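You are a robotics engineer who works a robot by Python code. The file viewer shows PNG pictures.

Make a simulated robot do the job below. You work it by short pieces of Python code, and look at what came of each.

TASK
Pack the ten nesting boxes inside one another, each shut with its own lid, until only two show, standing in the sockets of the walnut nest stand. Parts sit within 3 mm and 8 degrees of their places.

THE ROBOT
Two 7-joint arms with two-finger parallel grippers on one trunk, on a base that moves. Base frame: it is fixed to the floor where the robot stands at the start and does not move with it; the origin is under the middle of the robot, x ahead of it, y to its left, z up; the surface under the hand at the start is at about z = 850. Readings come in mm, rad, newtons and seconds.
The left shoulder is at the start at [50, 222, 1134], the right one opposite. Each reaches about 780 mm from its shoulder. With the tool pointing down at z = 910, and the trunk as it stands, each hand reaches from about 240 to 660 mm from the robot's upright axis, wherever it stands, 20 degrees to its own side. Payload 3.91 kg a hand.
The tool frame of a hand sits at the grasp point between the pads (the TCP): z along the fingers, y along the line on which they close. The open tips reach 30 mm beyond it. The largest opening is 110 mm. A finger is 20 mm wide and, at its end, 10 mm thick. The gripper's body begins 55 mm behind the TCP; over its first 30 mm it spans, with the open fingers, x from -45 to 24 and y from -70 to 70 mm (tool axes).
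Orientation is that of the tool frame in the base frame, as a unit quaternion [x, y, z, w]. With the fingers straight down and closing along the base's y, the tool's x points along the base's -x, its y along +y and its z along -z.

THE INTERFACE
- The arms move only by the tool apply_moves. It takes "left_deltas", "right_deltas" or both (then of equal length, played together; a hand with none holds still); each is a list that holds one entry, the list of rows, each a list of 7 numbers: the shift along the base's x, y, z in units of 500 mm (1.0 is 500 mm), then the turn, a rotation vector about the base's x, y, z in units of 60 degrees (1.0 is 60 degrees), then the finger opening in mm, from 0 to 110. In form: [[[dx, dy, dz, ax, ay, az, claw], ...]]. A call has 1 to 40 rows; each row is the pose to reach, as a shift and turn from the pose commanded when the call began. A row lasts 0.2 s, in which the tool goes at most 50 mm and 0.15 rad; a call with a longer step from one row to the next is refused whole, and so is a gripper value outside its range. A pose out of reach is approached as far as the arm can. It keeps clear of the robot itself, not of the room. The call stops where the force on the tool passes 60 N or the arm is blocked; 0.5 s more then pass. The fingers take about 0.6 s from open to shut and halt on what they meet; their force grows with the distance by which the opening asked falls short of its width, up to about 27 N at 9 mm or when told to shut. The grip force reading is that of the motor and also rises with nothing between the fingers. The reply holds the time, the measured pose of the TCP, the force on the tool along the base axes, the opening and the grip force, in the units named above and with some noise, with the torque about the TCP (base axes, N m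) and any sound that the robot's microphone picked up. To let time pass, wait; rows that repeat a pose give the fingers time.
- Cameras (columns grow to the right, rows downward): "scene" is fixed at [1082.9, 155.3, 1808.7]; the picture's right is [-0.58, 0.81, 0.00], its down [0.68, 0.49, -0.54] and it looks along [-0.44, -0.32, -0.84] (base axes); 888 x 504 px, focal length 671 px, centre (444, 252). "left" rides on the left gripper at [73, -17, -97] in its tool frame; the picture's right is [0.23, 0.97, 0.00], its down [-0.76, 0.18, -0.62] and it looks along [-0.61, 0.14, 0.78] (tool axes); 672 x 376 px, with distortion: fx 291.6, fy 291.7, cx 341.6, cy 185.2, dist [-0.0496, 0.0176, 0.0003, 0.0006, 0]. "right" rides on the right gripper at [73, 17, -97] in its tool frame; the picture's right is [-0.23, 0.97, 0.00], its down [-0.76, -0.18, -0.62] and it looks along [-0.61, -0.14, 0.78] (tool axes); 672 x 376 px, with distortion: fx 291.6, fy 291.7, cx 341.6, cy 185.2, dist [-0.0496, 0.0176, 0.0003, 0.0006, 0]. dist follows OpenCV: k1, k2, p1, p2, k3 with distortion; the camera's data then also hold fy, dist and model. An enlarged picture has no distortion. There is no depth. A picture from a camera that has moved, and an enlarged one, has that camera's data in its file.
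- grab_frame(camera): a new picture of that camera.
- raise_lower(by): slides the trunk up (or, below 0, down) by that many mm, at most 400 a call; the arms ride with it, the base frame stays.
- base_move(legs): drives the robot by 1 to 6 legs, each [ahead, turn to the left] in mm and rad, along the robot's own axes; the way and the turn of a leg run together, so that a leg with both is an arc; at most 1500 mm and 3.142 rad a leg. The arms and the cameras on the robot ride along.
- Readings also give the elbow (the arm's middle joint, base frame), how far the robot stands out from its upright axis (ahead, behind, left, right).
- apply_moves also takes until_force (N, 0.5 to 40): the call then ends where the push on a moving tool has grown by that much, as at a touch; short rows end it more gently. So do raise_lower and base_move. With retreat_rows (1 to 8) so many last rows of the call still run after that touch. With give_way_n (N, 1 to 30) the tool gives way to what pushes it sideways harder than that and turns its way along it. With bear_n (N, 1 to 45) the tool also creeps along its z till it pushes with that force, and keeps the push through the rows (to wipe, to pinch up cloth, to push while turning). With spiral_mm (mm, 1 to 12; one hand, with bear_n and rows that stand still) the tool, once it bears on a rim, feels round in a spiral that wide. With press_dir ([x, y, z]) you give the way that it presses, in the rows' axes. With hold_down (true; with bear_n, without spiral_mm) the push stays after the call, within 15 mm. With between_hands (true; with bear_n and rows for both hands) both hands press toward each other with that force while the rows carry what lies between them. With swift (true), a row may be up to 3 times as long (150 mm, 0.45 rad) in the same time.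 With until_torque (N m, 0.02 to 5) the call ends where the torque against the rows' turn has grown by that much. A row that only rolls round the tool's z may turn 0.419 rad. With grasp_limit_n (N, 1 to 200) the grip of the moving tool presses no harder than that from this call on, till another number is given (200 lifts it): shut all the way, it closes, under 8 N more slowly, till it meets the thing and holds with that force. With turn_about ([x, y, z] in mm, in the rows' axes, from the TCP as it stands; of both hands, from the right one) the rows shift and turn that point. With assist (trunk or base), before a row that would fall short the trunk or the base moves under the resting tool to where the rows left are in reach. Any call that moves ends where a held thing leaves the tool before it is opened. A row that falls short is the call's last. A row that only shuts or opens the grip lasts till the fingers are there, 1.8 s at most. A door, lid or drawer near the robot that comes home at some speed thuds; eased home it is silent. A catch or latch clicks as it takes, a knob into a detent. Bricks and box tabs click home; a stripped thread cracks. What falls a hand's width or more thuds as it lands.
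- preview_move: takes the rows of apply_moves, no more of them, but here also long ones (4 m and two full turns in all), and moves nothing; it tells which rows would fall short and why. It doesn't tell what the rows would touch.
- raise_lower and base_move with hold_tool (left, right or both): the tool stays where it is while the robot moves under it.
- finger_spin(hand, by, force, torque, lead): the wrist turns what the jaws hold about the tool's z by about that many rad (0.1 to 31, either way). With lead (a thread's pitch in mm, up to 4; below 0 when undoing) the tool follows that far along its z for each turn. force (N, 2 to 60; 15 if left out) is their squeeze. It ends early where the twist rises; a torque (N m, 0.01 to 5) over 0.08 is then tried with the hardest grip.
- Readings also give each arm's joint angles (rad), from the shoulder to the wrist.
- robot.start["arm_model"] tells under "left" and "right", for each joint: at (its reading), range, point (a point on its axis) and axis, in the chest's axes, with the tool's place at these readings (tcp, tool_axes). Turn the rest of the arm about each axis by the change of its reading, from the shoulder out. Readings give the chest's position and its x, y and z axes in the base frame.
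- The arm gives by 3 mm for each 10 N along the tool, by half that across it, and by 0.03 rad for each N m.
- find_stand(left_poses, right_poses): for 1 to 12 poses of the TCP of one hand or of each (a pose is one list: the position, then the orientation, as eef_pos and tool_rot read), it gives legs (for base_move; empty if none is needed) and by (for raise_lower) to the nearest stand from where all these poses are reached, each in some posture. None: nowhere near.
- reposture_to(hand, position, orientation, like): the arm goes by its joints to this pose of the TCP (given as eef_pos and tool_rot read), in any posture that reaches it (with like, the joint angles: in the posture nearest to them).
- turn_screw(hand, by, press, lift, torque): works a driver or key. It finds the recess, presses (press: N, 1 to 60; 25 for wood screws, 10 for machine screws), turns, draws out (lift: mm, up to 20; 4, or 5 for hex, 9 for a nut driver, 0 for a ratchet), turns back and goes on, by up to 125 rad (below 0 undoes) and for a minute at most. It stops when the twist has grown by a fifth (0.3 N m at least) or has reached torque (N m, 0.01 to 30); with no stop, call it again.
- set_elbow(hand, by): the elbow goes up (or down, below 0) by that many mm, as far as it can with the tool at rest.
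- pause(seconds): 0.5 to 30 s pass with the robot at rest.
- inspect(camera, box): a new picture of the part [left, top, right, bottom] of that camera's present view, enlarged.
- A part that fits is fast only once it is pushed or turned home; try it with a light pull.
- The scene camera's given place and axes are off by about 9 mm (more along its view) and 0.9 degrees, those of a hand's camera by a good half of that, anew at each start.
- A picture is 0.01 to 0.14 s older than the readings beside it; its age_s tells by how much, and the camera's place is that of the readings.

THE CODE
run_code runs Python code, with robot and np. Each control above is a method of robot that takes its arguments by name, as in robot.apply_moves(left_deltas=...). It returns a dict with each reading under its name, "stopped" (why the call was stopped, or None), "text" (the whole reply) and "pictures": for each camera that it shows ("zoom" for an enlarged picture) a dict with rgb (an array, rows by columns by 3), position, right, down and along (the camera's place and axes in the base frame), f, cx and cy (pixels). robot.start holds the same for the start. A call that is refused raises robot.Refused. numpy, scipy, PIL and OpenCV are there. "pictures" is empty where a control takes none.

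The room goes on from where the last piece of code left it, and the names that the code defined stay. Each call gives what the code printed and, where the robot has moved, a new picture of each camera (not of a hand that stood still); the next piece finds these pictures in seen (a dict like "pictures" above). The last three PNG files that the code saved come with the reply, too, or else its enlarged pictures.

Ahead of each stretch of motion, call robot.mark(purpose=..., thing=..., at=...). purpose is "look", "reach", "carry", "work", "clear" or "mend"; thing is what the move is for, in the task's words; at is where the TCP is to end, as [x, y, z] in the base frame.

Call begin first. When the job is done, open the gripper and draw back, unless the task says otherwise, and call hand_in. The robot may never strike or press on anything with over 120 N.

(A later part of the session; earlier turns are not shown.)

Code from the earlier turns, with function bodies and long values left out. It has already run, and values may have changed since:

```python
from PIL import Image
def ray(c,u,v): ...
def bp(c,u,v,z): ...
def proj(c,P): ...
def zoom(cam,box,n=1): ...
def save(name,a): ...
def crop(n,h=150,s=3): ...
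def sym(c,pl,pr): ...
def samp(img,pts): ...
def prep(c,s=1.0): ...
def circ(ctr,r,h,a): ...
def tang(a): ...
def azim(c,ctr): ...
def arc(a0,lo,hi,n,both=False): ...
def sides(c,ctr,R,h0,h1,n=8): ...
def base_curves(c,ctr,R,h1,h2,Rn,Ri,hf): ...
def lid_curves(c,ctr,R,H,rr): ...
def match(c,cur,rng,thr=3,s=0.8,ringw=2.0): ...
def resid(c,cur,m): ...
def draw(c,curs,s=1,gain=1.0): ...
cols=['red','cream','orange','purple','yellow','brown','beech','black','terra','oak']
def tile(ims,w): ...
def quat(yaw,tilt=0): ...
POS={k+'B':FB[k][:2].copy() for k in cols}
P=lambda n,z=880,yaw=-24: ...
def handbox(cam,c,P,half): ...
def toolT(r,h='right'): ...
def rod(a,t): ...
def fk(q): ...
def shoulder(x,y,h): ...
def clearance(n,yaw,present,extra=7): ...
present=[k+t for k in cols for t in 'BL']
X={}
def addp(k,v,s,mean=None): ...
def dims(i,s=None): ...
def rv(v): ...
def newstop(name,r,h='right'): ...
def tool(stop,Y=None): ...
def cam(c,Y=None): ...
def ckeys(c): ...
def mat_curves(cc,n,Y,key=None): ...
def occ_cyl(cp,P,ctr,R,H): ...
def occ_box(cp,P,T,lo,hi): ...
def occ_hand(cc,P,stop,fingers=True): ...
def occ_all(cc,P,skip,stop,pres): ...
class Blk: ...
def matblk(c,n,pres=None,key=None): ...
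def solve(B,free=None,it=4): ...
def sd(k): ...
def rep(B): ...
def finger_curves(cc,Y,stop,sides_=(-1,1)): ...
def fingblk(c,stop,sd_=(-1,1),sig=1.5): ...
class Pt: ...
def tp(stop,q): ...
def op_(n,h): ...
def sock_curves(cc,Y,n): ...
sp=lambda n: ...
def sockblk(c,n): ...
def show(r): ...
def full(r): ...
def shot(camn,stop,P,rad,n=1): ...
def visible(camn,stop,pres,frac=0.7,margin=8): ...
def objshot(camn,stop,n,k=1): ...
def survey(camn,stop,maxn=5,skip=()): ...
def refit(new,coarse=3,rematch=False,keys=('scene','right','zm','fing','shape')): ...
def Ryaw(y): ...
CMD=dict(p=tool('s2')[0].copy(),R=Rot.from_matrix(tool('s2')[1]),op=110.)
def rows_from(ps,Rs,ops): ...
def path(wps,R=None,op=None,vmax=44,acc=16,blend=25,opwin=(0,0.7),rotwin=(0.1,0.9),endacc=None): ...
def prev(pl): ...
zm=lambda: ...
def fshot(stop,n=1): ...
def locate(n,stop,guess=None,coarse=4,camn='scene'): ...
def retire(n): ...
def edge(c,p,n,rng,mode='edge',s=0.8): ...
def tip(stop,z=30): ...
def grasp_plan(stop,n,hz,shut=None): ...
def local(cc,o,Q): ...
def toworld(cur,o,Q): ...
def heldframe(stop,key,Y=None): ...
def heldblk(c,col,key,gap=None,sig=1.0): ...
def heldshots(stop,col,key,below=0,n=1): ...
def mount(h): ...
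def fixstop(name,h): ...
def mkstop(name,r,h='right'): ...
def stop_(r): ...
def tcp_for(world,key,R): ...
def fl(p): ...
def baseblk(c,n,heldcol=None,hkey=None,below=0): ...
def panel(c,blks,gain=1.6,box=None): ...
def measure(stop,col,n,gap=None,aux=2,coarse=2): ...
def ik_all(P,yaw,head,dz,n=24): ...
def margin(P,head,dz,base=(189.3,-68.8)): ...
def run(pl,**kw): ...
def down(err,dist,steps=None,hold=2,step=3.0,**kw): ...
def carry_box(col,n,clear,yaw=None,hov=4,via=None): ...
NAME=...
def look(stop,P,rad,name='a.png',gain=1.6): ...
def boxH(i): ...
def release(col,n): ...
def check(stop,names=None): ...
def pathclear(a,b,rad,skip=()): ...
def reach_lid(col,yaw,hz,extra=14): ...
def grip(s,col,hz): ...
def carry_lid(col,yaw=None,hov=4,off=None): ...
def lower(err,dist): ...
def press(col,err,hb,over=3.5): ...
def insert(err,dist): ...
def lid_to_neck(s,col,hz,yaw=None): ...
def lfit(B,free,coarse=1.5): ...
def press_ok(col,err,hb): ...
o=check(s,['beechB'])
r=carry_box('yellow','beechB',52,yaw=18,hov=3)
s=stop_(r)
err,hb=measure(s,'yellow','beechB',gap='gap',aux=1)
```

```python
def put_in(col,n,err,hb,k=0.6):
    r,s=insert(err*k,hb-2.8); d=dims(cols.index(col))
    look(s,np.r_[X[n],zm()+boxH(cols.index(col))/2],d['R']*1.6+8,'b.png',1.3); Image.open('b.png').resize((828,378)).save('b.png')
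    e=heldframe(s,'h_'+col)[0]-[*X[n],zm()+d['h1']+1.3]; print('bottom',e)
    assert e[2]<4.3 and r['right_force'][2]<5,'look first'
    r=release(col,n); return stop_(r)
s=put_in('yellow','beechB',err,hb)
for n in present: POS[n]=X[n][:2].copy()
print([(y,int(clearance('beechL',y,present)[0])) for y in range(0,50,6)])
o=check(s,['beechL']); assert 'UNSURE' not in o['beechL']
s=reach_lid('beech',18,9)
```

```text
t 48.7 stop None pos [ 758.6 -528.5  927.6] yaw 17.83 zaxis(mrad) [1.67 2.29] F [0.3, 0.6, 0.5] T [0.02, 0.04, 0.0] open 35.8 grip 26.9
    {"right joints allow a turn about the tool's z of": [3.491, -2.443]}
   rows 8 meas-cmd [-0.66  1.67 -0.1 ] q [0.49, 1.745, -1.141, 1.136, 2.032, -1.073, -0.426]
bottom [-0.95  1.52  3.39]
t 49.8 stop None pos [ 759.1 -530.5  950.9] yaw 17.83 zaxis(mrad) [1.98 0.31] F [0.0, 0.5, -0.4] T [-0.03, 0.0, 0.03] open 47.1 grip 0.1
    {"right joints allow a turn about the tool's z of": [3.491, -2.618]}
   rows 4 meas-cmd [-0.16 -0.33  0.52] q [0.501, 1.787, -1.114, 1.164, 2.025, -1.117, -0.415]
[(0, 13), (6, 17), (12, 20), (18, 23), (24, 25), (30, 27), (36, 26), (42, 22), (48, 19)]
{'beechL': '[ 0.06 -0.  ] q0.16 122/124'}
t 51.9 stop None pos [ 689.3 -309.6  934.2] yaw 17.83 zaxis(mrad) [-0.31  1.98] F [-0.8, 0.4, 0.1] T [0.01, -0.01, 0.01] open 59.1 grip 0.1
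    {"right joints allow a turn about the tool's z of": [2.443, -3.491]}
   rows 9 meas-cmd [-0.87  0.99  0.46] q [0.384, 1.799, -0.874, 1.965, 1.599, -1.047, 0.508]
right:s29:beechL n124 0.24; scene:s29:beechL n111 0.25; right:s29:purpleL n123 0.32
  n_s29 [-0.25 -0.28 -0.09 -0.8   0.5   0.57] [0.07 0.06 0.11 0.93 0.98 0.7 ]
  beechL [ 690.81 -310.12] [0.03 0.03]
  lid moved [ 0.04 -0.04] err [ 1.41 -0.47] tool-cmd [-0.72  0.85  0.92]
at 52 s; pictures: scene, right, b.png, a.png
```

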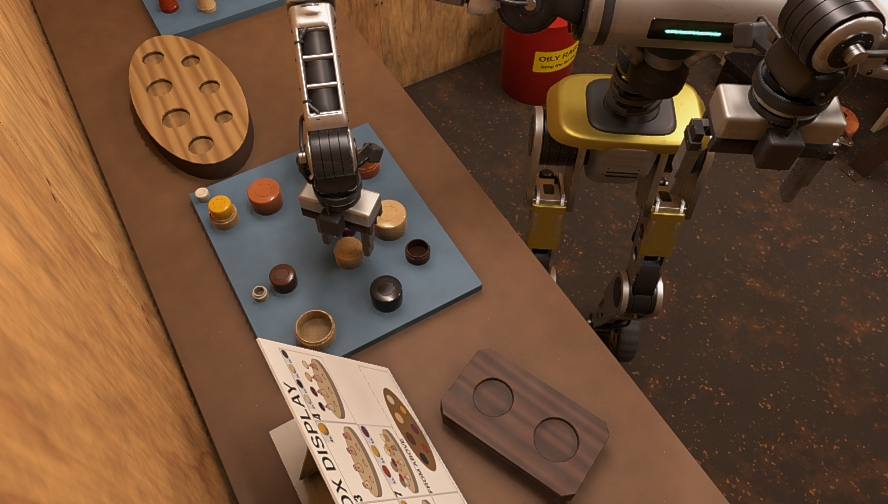

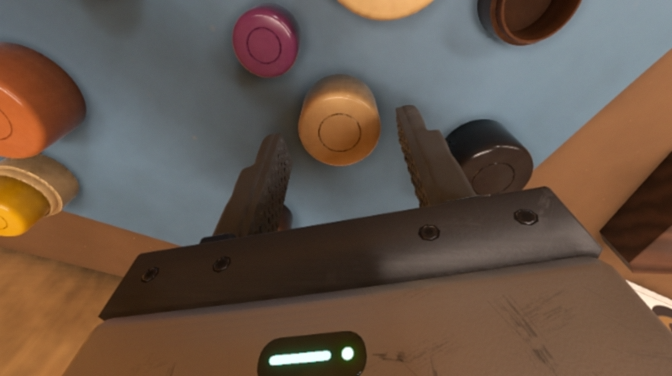

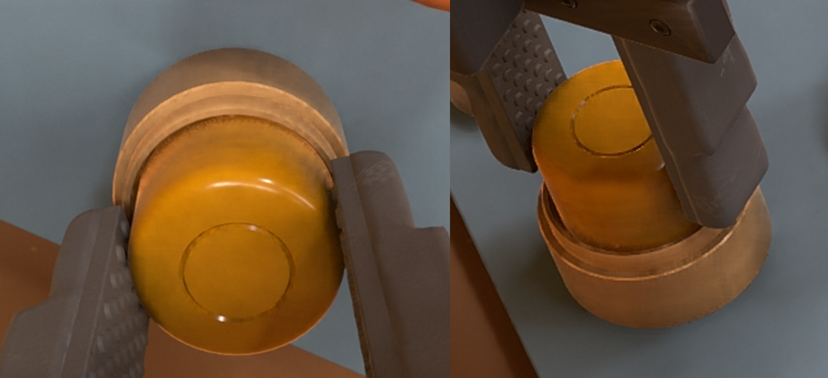

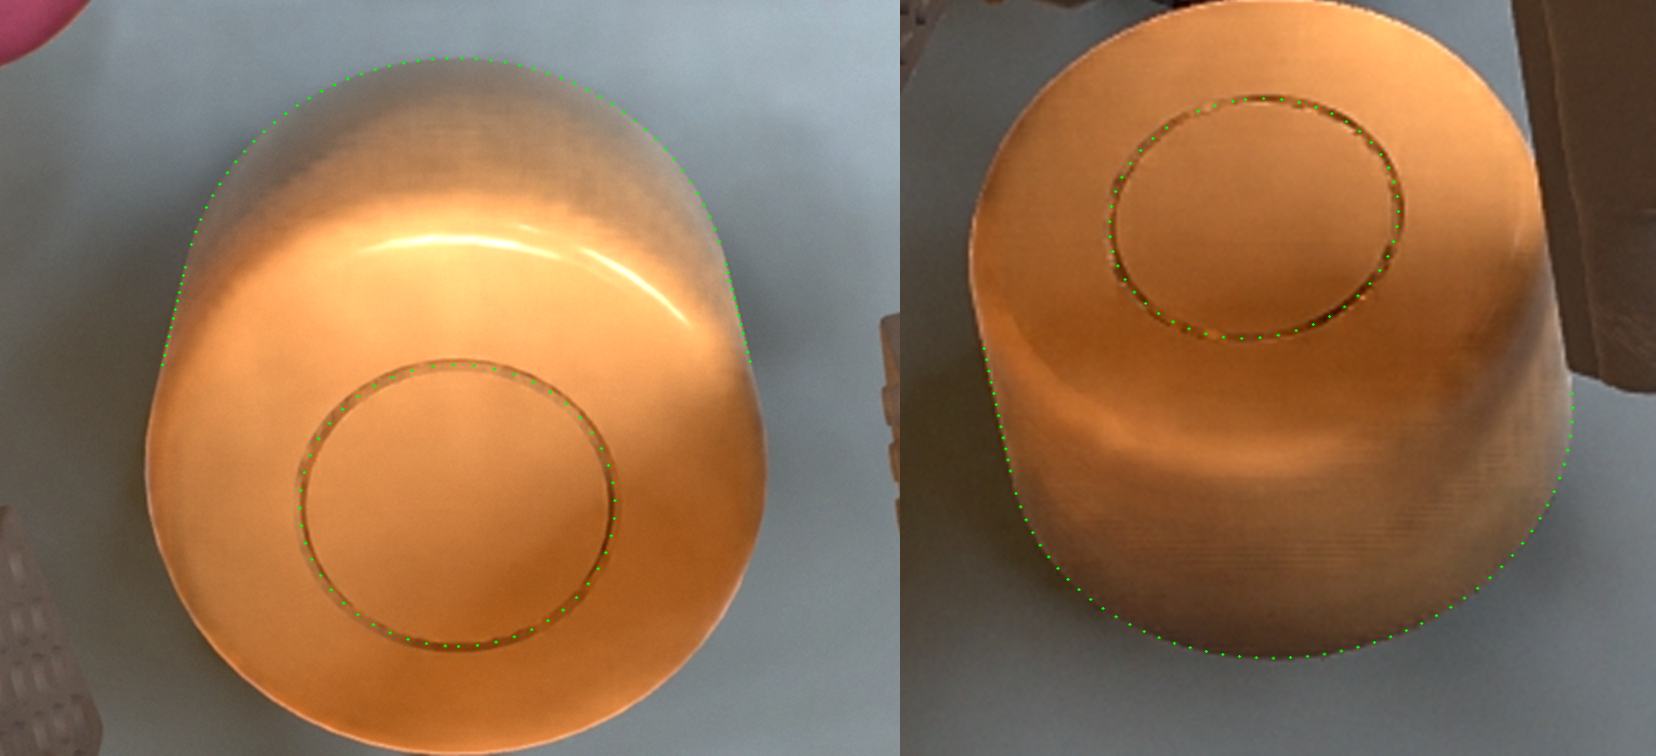

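```python
def grasp_plan(stop,n,hz,shut=None):
    err=(X[n]-tip(stop,26)[:2])*0.5; dz=zm()+hz-tip(stop)[2]+0.4; tgt=CMD['p']+np.r_[err,dz]
    ps,Rs,ops=path([tgt],acc=12,endacc=8)
    for p in ps: p[:2]=tgt[:2]
    return ps+[tgt],Rs+[Rs[-1]],ops+[0.]
o=check(s,['beechB']); assert 'UNSURE' not in o['beechB']
s,err,hb=lid_to_neck(s,'beech',9)
```

```text
{'beechB': '[-0.55  0.53] q0.18 157/168'}
t 53.8 stop None pos [ 690.  -309.9  907.7] yaw 17.83 zaxis(mrad) [-0.31  1.98] F [-0.7, -0.7, -0.5] T [0.03, 0.02, 0.02] open 45.1 grip 26.4
    {"right joints allow a turn about the tool's z of": [2.443, -3.491]}
   rows 5 meas-cmd [-0.88  0.92  0.33] q [0.354, 1.747, -0.901, 1.929, 1.545, -1.005, 0.518]
held:right n105 0.16; held:scene n75 0.23; right:s30:purpleL n96 0.27
  n_s30 [-0.15  0.68 -0.05 -0.41 -0.47  0.7 ] [0.06 0.06 0.2  1.12 1.15 0.9 ]
  h_beech [-0.89 -0.02 39.33  2.66 -3.72] [0.05 0.04 0.12 2.01 1.94]
  lid at [ 0.1  -0.44 -0.27] tool-cmd [-0.78 -0.11  0.57]
t 56.5 stop None pos [ 758.8 -532.4  956.5] yaw 17.83 zaxis(mrad) [-0.62  3.95] F [-1.5, -0.1, -0.4] T [0.0, 0.03, -0.03] open 45.1 grip 27.4
    {"right joints allow a turn about the tool's z of": [3.491, -2.618]}
   rows 11 meas-cmd [ 0.58 -2.12  0.79] q [0.511, 1.799, -1.115, 1.166, 2.03, -1.131, -0.424]
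held:right n102 0.23; right:beechB n138 0.31; held:scene n76 0.39; scene:beechB n162 0.23; right:s31:creamL n110 0.45
  n_s31 [-0.22 -0.4  -1.03 -0.3   1.09  2.43] [0.08 0.08 0.14 0.87 0.99 0.78]
  h_beech [-0.86 -0.02 39.36  6.56 -5.99] [0.06 0.05 0.13 2.42 2.63]
  beechB [ 759.7  -529.49] [0.03 0.03]
  slip [ 0.04 -0.01  0.03  3.9  -2.27] base moved [0.03 0.03] tool-cmd [-0.47 -0.66  0.35]
  ERR [1.15 1.01] bottom above mat 47.81 h1 17.97 h2 23.54 tilt mrad [-7.25 -0.72]
t 57.8 stop None pos [ 758.6 -529.   933.3] yaw 17.83 zaxis(mrad) [1.67 2.29] F [-0.8, 0.4, 0.4] T [0.0, -0.01, 0.01] open 45.1 grip 26.9
    {"right joints allow a turn about the tool's z of": [3.491, -2.618]}
   rows 4 meas-cmd [-0.36  0.62 -0.54] q [0.501, 1.752, -1.14, 1.138, 2.03, -1.091, -0.428]
held:right n98 0.29; right:beechB n91 0.22; held:scene n75 0.39; scene:beechB n72 0.29; right:s32:creamL n120 0.61
  n_s32 [ 0.64 -0.46 -0.01 -1.21 -0.98  2.69] [0.07 0.07 0.14 0.95 1.04 0.83]
  h_beech [-0.83 -0.02 39.21  9.74 -9.28] [0.05 0.04 0.12 1.99 2.22]
  beechB [ 759.76 -529.47] [0.04 0.05]
  slip [ 0.03  0.   -0.15  3.18 -3.29] base moved [0.06 0.02] tool-cmd [ 0.68 -0.13 -0.21]
  ERR [-0.68 -0.07] bottom above mat 25.53 h1 17.97 h2 23.54 tilt mrad [-11.7    3.24]
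at 58 s; pictures: scene, right, a.png
```

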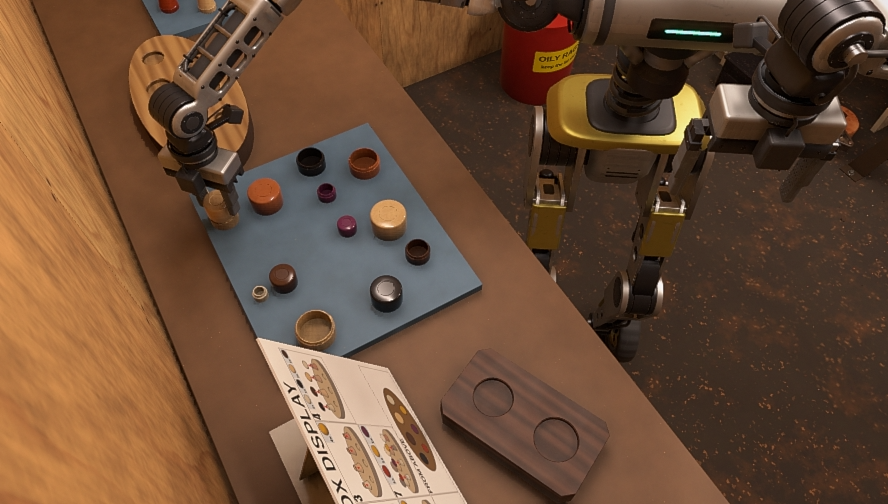

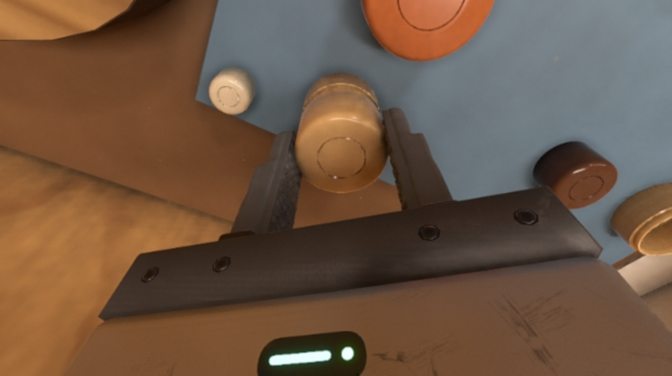

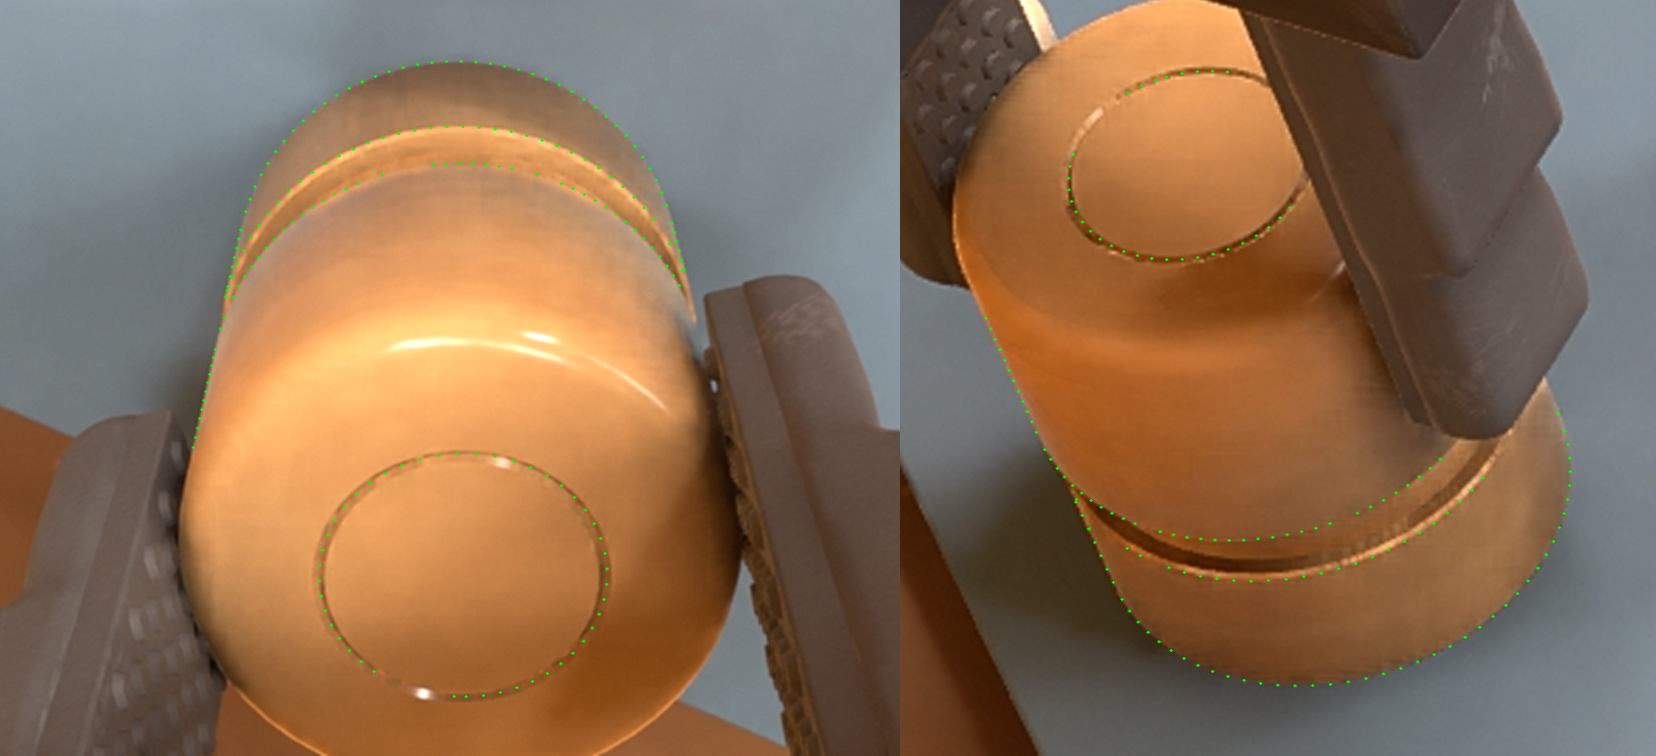

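```python
def press(col,err,hb,over=7.0):
    d=dims(cols.index(col))
    robot.mark(purpose='work',thing='press the %s lid home'%NAME[col],at=fl(CMD['p']+np.r_[err,-(hb-d['h1']-0.7)]))
    D=hb-d['h1']+over; r=down(err,D,steps=[1.3]+list(np.linspace(1.3,D,6)[1:]),hold=0,until_force=27); s=stop_(r)
    return r,s
s=press_ok('beech',err*0.8,hb)
o=check(s,['terraB']); assert 'UNSURE' not in o['terraB']
r=carry_box('beech','terraB',52,yaw=30,hov=3); s=stop_(r); err,hb=measure(s,'beech','terraB',gap='gap',aux=1)
```

```text
t 59.3 stop None pos [ 758.8 -531.   926.8] yaw 17.72 zaxis(mrad) [3.34 4.57] F [-1.0, 1.4, 15.6] T [0.13, 0.03, -0.02] open 45.1 grip 27.4
    {"right joints allow a turn about the tool's z of": [3.491, -2.443], 'heard': 'snap'}
   rows 6 meas-cmd [ 0.38 -1.32  7.52] q [0.496, 1.738, -1.154, 1.124, 2.039, -1.07, -0.436]
held:right n101 0.29; right:beechB n45 0.13; held:scene n78 0.31; scene:beechB n60 0.13; right:s33:creamL n124 0.91
  n_s33 [ 0.56 -0.56 -0.16  0.21  0.13  0.82] [0.08 0.07 0.14 0.99 1.11 0.86]
  h_beech [-0.49  0.1  39.57  4.38  3.18] [0.05 0.05 0.12 2.09 2.04]
  beechB [ 759.76 -529.8 ] [0.04 0.05]
  slip [ 0.34  0.12  0.36 -5.36 12.46] base moved [-0.   -0.34] tool-cmd [ 0.42 -0.61  8.07]
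  ERR [0.34 0.09] bottom above mat 18.89 h1 17.97 h2 23.54 tilt mrad [-2.03  1.34]
{'terraB': '[-0.02 -0.01] q0.18 236/238'}
t 62.2 stop None pos [ 528.5 -415.7  956. ] yaw 29.66 zaxis(mrad) [-4.89  2.84] F [0.5, 0.1, -0.6] T [0.03, 0.03, 0.01] open 45.1 grip 26.7
    {"right joints allow a turn about the tool's z of": [4.014, -2.967]}
   rows 12 meas-cmd [ 0.92  0.09 -0.76] q [0.478, 2.396, -1.527, 2.334, 1.724, -0.515, -0.084]
held:right n104 0.18; right:terraB n153 0.27; held:scene n102 0.22; scene:terraB n151 0.20; right:s34:blackB n237 0.22
  n_s34 [ 0.54 -0.49  0.   -1.5  -0.45  1.33] [0.07 0.07 0.11 0.82 0.88 0.58]
  h_beech [-0.74  0.09 39.41  1.    0.2 ] [0.05 0.03 0.11 1.35 1.5 ]
  terraB [ 528.56 -414.96] [0.04 0.04]
  gap [1.37] [0.09]
  slip [-0.25 -0.01 -0.15 -3.38 -2.98] base moved [-0. -0.] tool-cmd [ 0.75 -0.49 -0.51]
  ERR [-0.11  0.72] bottom above mat 28.61 h1 20.48 h2 26.05 tilt mrad [ 4.14 -1.87]
at 62 s; pictures: scene, right, b.png, a.png
```

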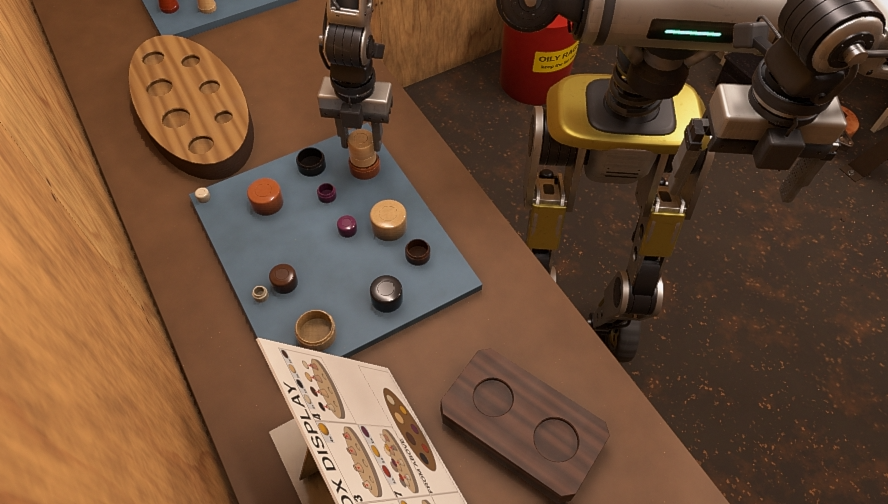

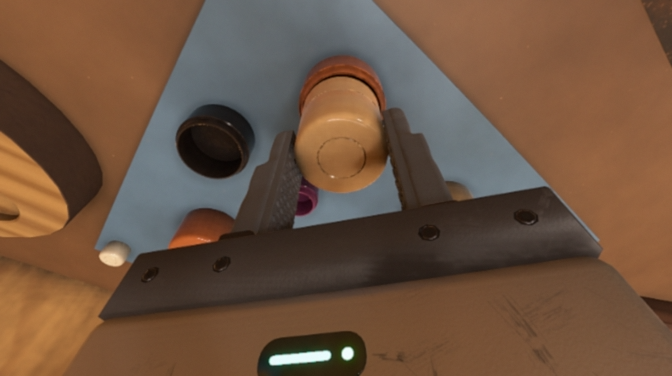

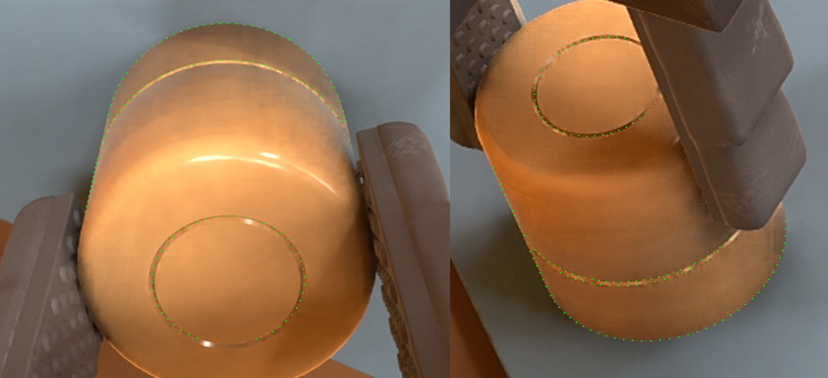

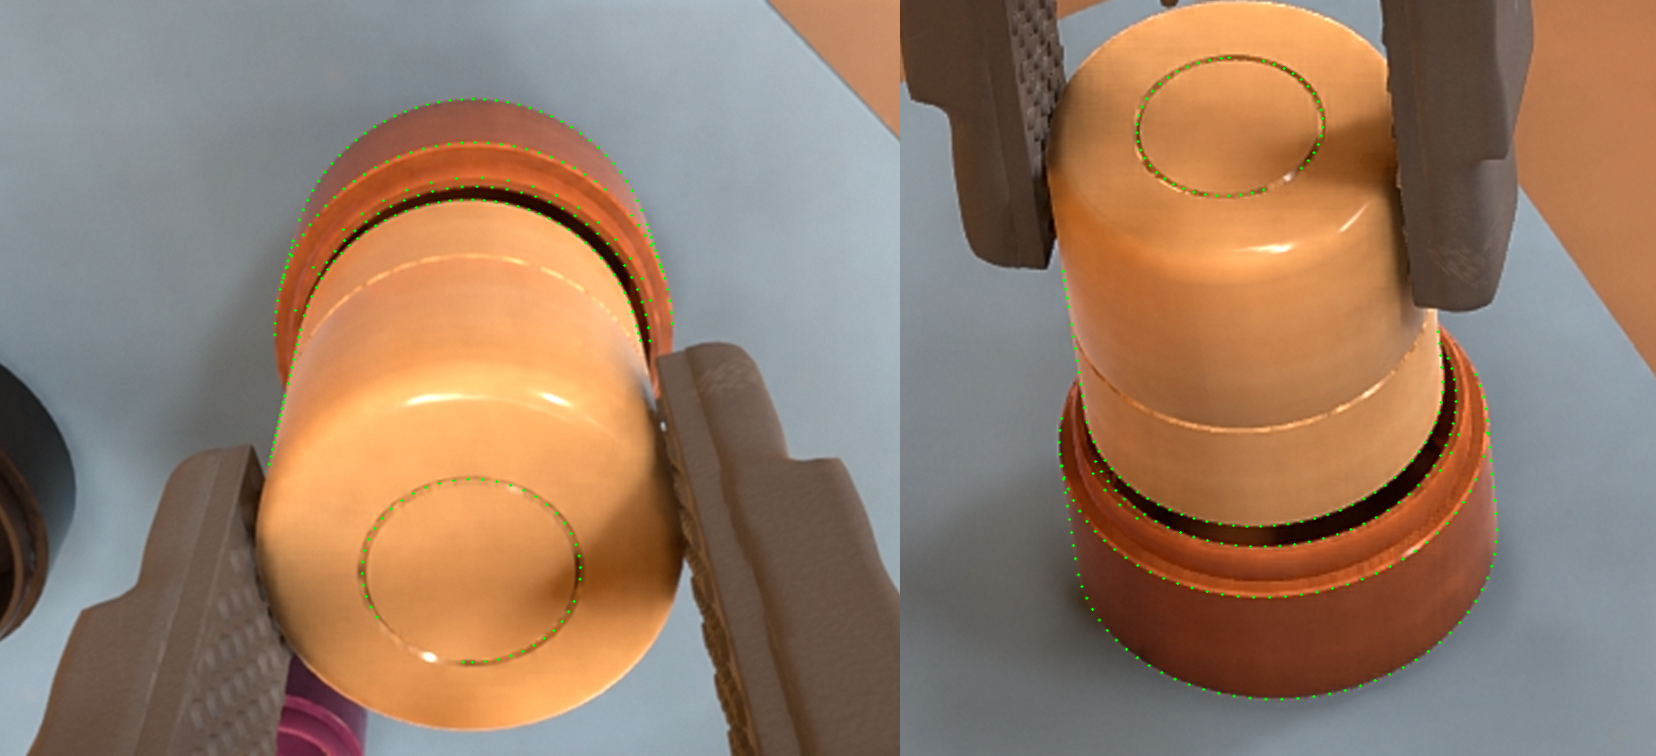

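```python
s=put_in('beech','terraB',err,hb)
o=check(s,['terraL']); assert 'UNSURE' not in o['terraL']
s=reach_lid('terra',30,9)
```

```text
t 64.1 stop None pos [ 528.8 -416.2  932.4] yaw 29.66 zaxis(mrad) [-4.89  2.84] F [0.7, -0.6, -0.4] T [0.0, 0.0, 0.03] open 45.1 grip 26.9
    {"right joints allow a turn about the tool's z of": [4.014, -2.967]}
   rows 8 meas-cmd [ 1.28 -0.85  1.45] q [0.436, 2.306, -1.557, 2.309, 1.588, -0.449, 0.047]
bottom [0.17 0.08 3.81]
t 65.5 stop None pos [ 528.7 -416.9  958.6] yaw 29.66 zaxis(mrad) [-2.96  3.35] F [-0.1, -0.2, -0.4] T [0.0, -0.02, -0.01] open 56.3 grip 0.0
    {"right joints allow a turn about the tool's z of": [4.014, -2.967]}
   rows 4 meas-cmd [ 1.18 -1.55  0.19] q [0.473, 2.403, -1.522, 2.339, 1.731, -0.513, -0.087]
{'terraL': '[ 0.01 -0.01] q0.20 121/124'}
t 67.5 stop None pos [ 691.1 -498.3  938.7] yaw 29.66 zaxis(mrad) [-1.93 -0.51] F [-0.1, -1.0, 0.1] T [0.02, 0.0, 0.0] open 69.5 grip 0.0
    {"right joints allow a turn about the tool's z of": [3.84, -2.618]}
   rows 8 meas-cmd [ 0.52  0.4  -0.56] q [0.564, 1.988, -1.333, 1.574, 2.021, -0.895, -0.469]
right:s37:terraL n119 0.22; scene:s37:terraL n114 0.19; right:s37:creamL n122 0.37; right:s37:purpleL n124 0.41
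  n_s37 [ 0.18  0.31 -0.83 -0.02  1.79  1.83] [0.06 0.06 0.03 0.48 0.85 0.21]
  terraL [ 691.16 -498.2 ] [0.03 0.04]
  lid moved [-0.02 -0.  ] err [0.11 0.26] tool-cmd [0.53 0.27 0.03]
at 68 s; pictures: scene, right, b.png, a.png
```

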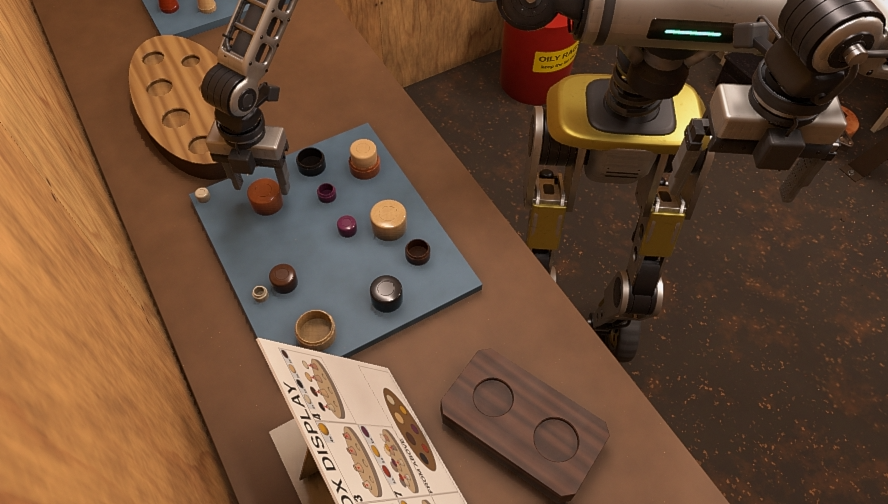

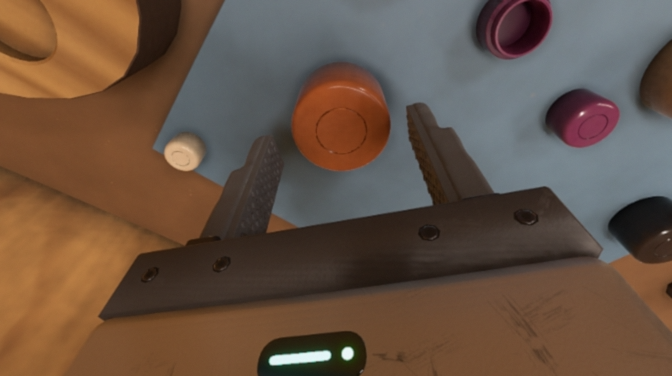

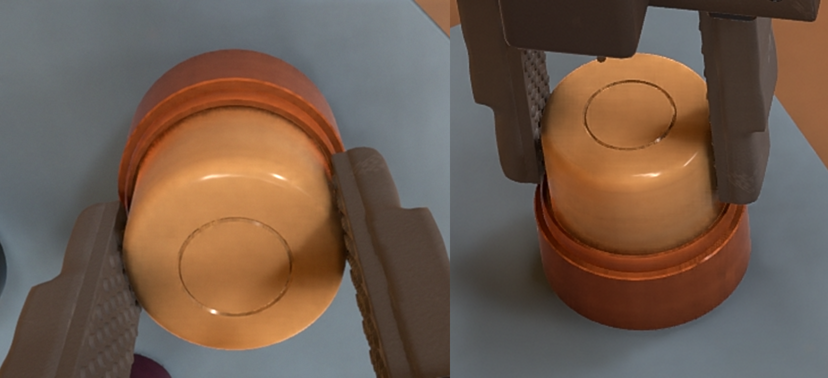

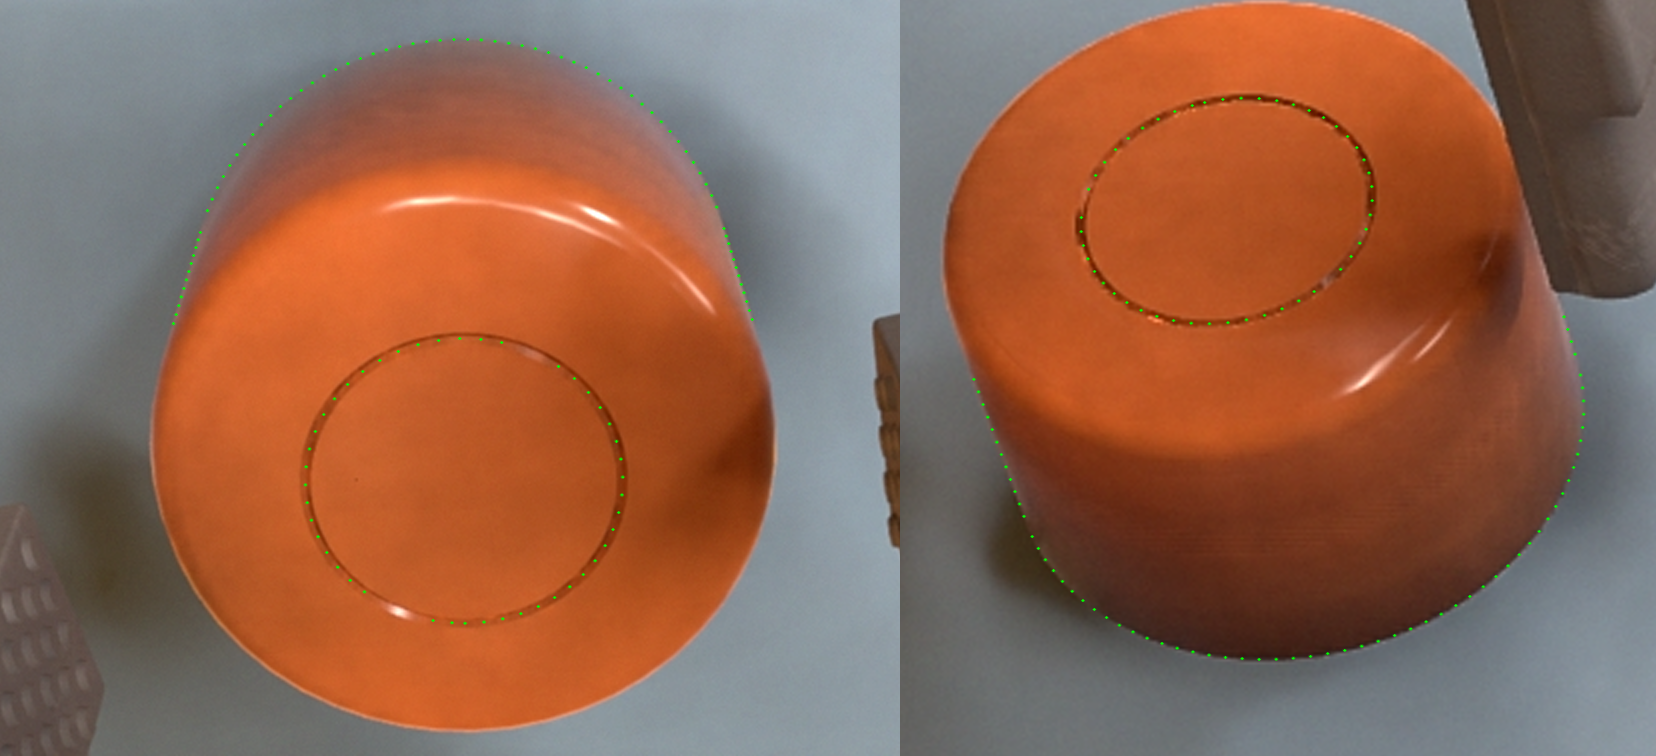

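```python
o=check(s,['terraB']); assert 'UNSURE' not in o['terraB']
s,err,hb=lid_to_neck(s,'terra',8)
```

```text
{'terraB': '[-0.09  0.01] q0.23 154/168'}
t 69.5 stop None pos [ 691.9 -498.   906.7] yaw 29.66 zaxis(mrad) [-1.93 -0.51] F [0.3, -0.4, 0.0] T [-0.02, 0.01, 0.03] open 54.4 grip 27.1
    {"right joints allow a turn about the tool's z of": [4.014, -2.443]}
   rows 5 meas-cmd [ 1.26  0.57 -0.55] q [0.552, 1.918, -1.381, 1.536, 2.009, -0.829, -0.464]
held:right n109 0.25; held:scene n83 0.22; right:s38:purpleB n204 0.23; right:s38:creamL n124 0.62
  n_s38 [-0.39  0.16 -0.88 -0.85 -1.37  2.76] [0.04 0.05 0.04 0.75 0.97 0.3 ]
  h_terra [  0.19   0.01  38.45   2.87 -10.12] [0.04 0.04 0.06 1.51 1.6 ]
  lid at [ 0.18 -0.46 -0.09] tool-cmd [ 0.94  0.09 -0.01]
t 72.0 stop None pos [ 528.6 -413.6  962.9] yaw 29.66 zaxis(mrad) [-1.93 -0.51] F [0.3, 0.2, -0.1] T [-0.02, 0.02, -0.02] open 54.4 grip 27.1
    {"right joints allow a turn about the tool's z of": [4.014, -2.967]}
   rows 10 meas-cmd [0.48 1.77 0.04] q [0.483, 2.416, -1.511, 2.347, 1.726, -0.532, -0.075]
held:right n101 0.20; right:terraB n129 0.30; held:scene n86 0.29; scene:terraB n155 0.20; right:s39:blackB n232 0.22
  n_s39 [-0.11 -0.55  0.1  -0.3   0.05  0.35] [0.08 0.07 0.12 0.78 0.91 0.61]
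  h_terra [ 0.15 -0.03 38.52  2.64 -7.35] [0.06 0.05 0.11 1.92 2.18]
  terraB [ 528.46 -414.9 ] [0.04 0.04]
  slip [-0.04 -0.04  0.08 -0.22  2.77] base moved [-0.09  0.06] tool-cmd [0.27 1.14 0.29]
  ERR [ 0.29 -0.44] bottom above mat 55.74 h1 20.48 h2 26.05 tilt mrad [-5.    1.99]
t 73.3 stop None pos [ 529.  -415.5  933.9] yaw 29.66 zaxis(mrad) [-1.93 -0.51] F [-0.1, -0.4, 0.5] T [-0.03, 0.01, -0.01] open 54.4 grip 27.6
    {"right joints allow a turn about the tool's z of": [4.014, -2.967]}
   rows 5 meas-cmd [ 0.69  0.16 -1.67] q [0.442, 2.316, -1.55, 2.316, 1.587, -0.459, 0.054]
held:right n104 0.22; right:terraB n68 0.23; held:scene n82 0.39; scene:terraB n83 0.24; right:s40:blackB n205 0.23
  n_s40 [ 0.96  0.24 -0.64 -0.53 -0.1   0.36] [0.07 0.06 0.11 0.88 0.94 0.66]
  h_terra [ 0.18 -0.01 38.73  3.85 -7.24] [0.05 0.05 0.11 1.76 1.95]
  terraB [ 528.42 -414.91] [0.05 0.05]
  slip [0.03 0.02 0.2  1.2  0.11] base moved [-0.05 -0.01] tool-cmd [ 0.09  0.47 -0.21]
  ERR [0.26 0.46] bottom above mat 27.76 h1 20.48 h2 26.05 tilt mrad [-6.06  1.9 ]
at 73 s; pictures: scene, right, a.png
```

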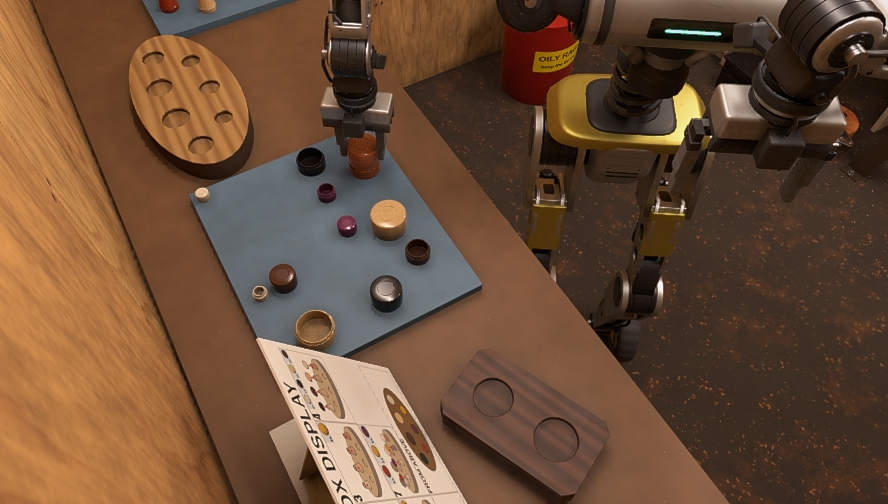

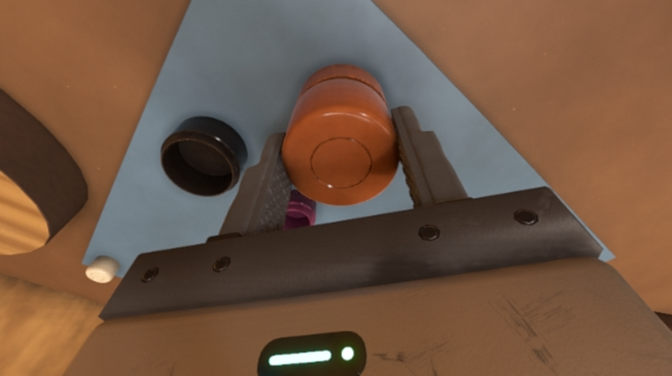

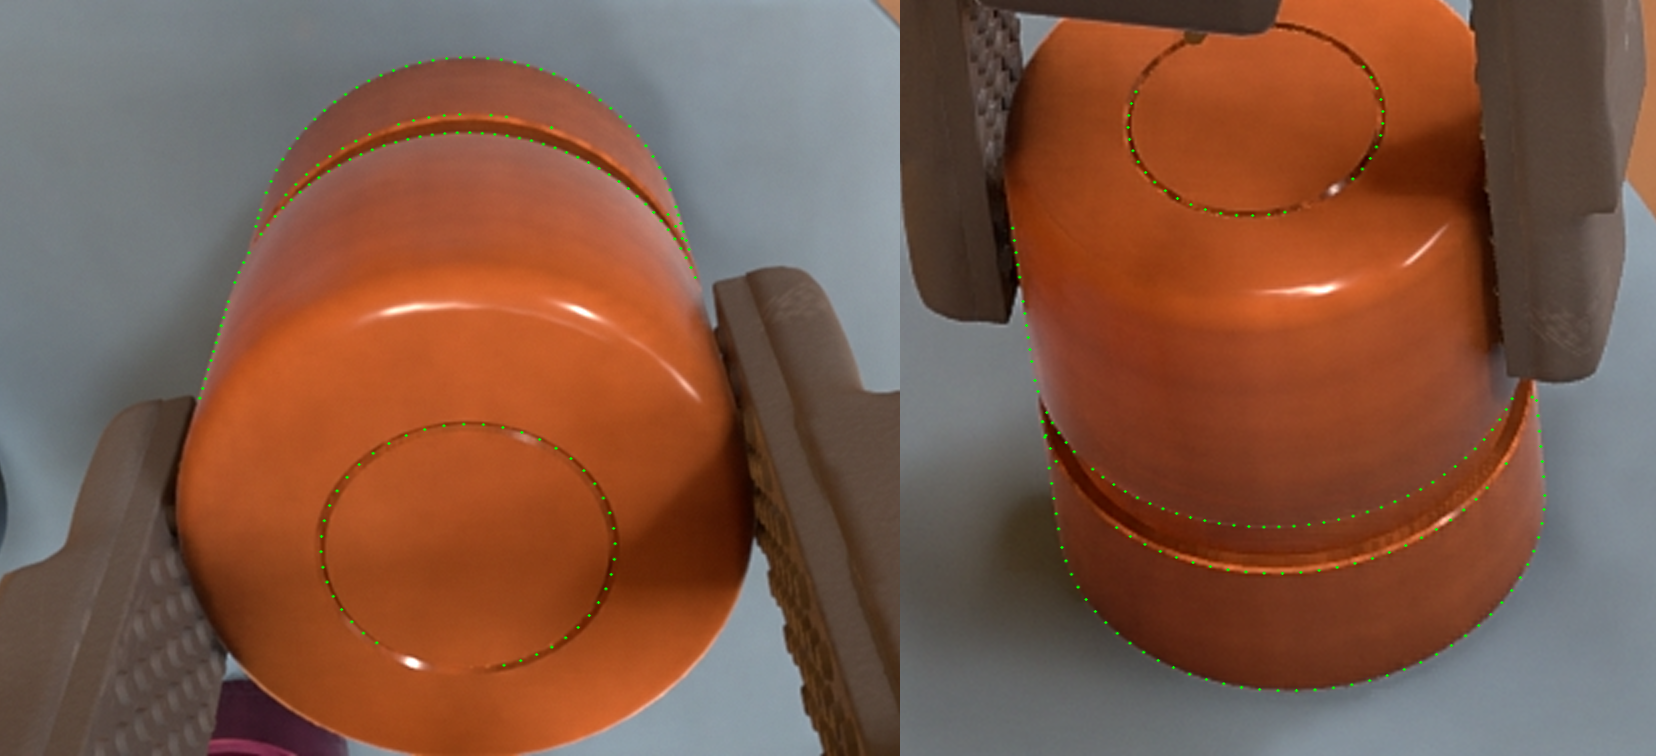

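```python
s=press_ok('terra',err*0.8,hb)
def resock(s,names=('sockS','sockL')):
    B=[sockblk(shot('scene',s,np.r_[X[n][:2],X['sock'][0]],42,2),n) for n in names]; old={n:X[n].copy() for n in names}
    for n in names: addp(n,X[n],[3,3,.1])
    lfit(B,list(names),3); print({n:X[n]-old[n] for n in names},X['sock'])
resock(s)
d=dims(8); below=d['h1']+1.3
for yaw in [30]:
  for via in [None,[690,-250],[740,-250]]:
    R_=Ryaw(yaw); tgt=tcp_for(np.r_[X['sockS'][:2],X['sock'][0]+4+below],'h_terra',R_); zt=zm()+56+below+X['h_terra'][2]
    pl=path([np.r_[CMD['p'][:2],zt]]+([np.r_[via,zt]] if via else [])+[np.r_[tgt[:2],zt-8],tgt],R_,blend=16,endacc=10,acc=13)
    print(via,tgt,zt,len(pl[0]),prev(pl)['text'])
```

```text
t 74.8 stop None pos [ 528.6 -414.3  927.9] yaw 29.66 zaxis(mrad) [ 1.54 -5.8 ] F [0.1, -1.0, 24.0] T [0.04, 0.07, 0.05] open 54.3 grip 27.4
    {"right joints allow a turn about the tool's z of": [2.793, -3.142], 'heard': 'snap'}
   rows 6 meas-cmd [0.09 0.99 6.6 ] q [0.429, 2.286, -1.557, 2.306, 1.531, -0.442, 0.108]
held:right n104 0.33; right:terraB n47 0.13; held:scene n81 0.30; scene:terraB n48 0.19; right:s41:blackB n210 0.23
  n_s41 [-0.16 -1.15 -0.32 -0.49  0.05 -0.81] [0.08 0.06 0.11 0.89 0.98 0.73]
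  h_terra [ 0.19 -0.05 38.48  4.35 -8.95] [0.05 0.05 0.11 1.76 1.9 ]
  terraB [ 528.41 -414.86] [0.06 0.06]
  slip [ 0.01 -0.04 -0.25  0.5  -1.71] base moved [-0.01  0.05] tool-cmd [0.14 0.73 7.46]
  ERR [-0.16  0.05] bottom above mat 21.40 h1 20.48 h2 26.05 tilt mrad [-11.16   5.1 ]
scenesockS n130 0.16; scenesockL n130 0.18
  sockS [755.58  17.16  28.05] [0.03 0.03 0.02]
  sockL [753.82 121.1   30.33] [0.03 0.03 0.02]
{'sockS': array([-0.  ,  0.01, -0.  ]), 'sockL': array([-0.  , -0.01, -0.01])} [890.21   6.88   1.52]
None [755.12  16.79 954.47] 985.1498721557139 17 every row is in reach
[690, -250] [755.12  16.79 954.47] 985.1498721557139 17 every row is in reach
[740, -250] [755.12  16.79 954.47] 985.1498721557139 18 every row is in reach
at 75 s; pictures: scene, right, a.png, b.png
```

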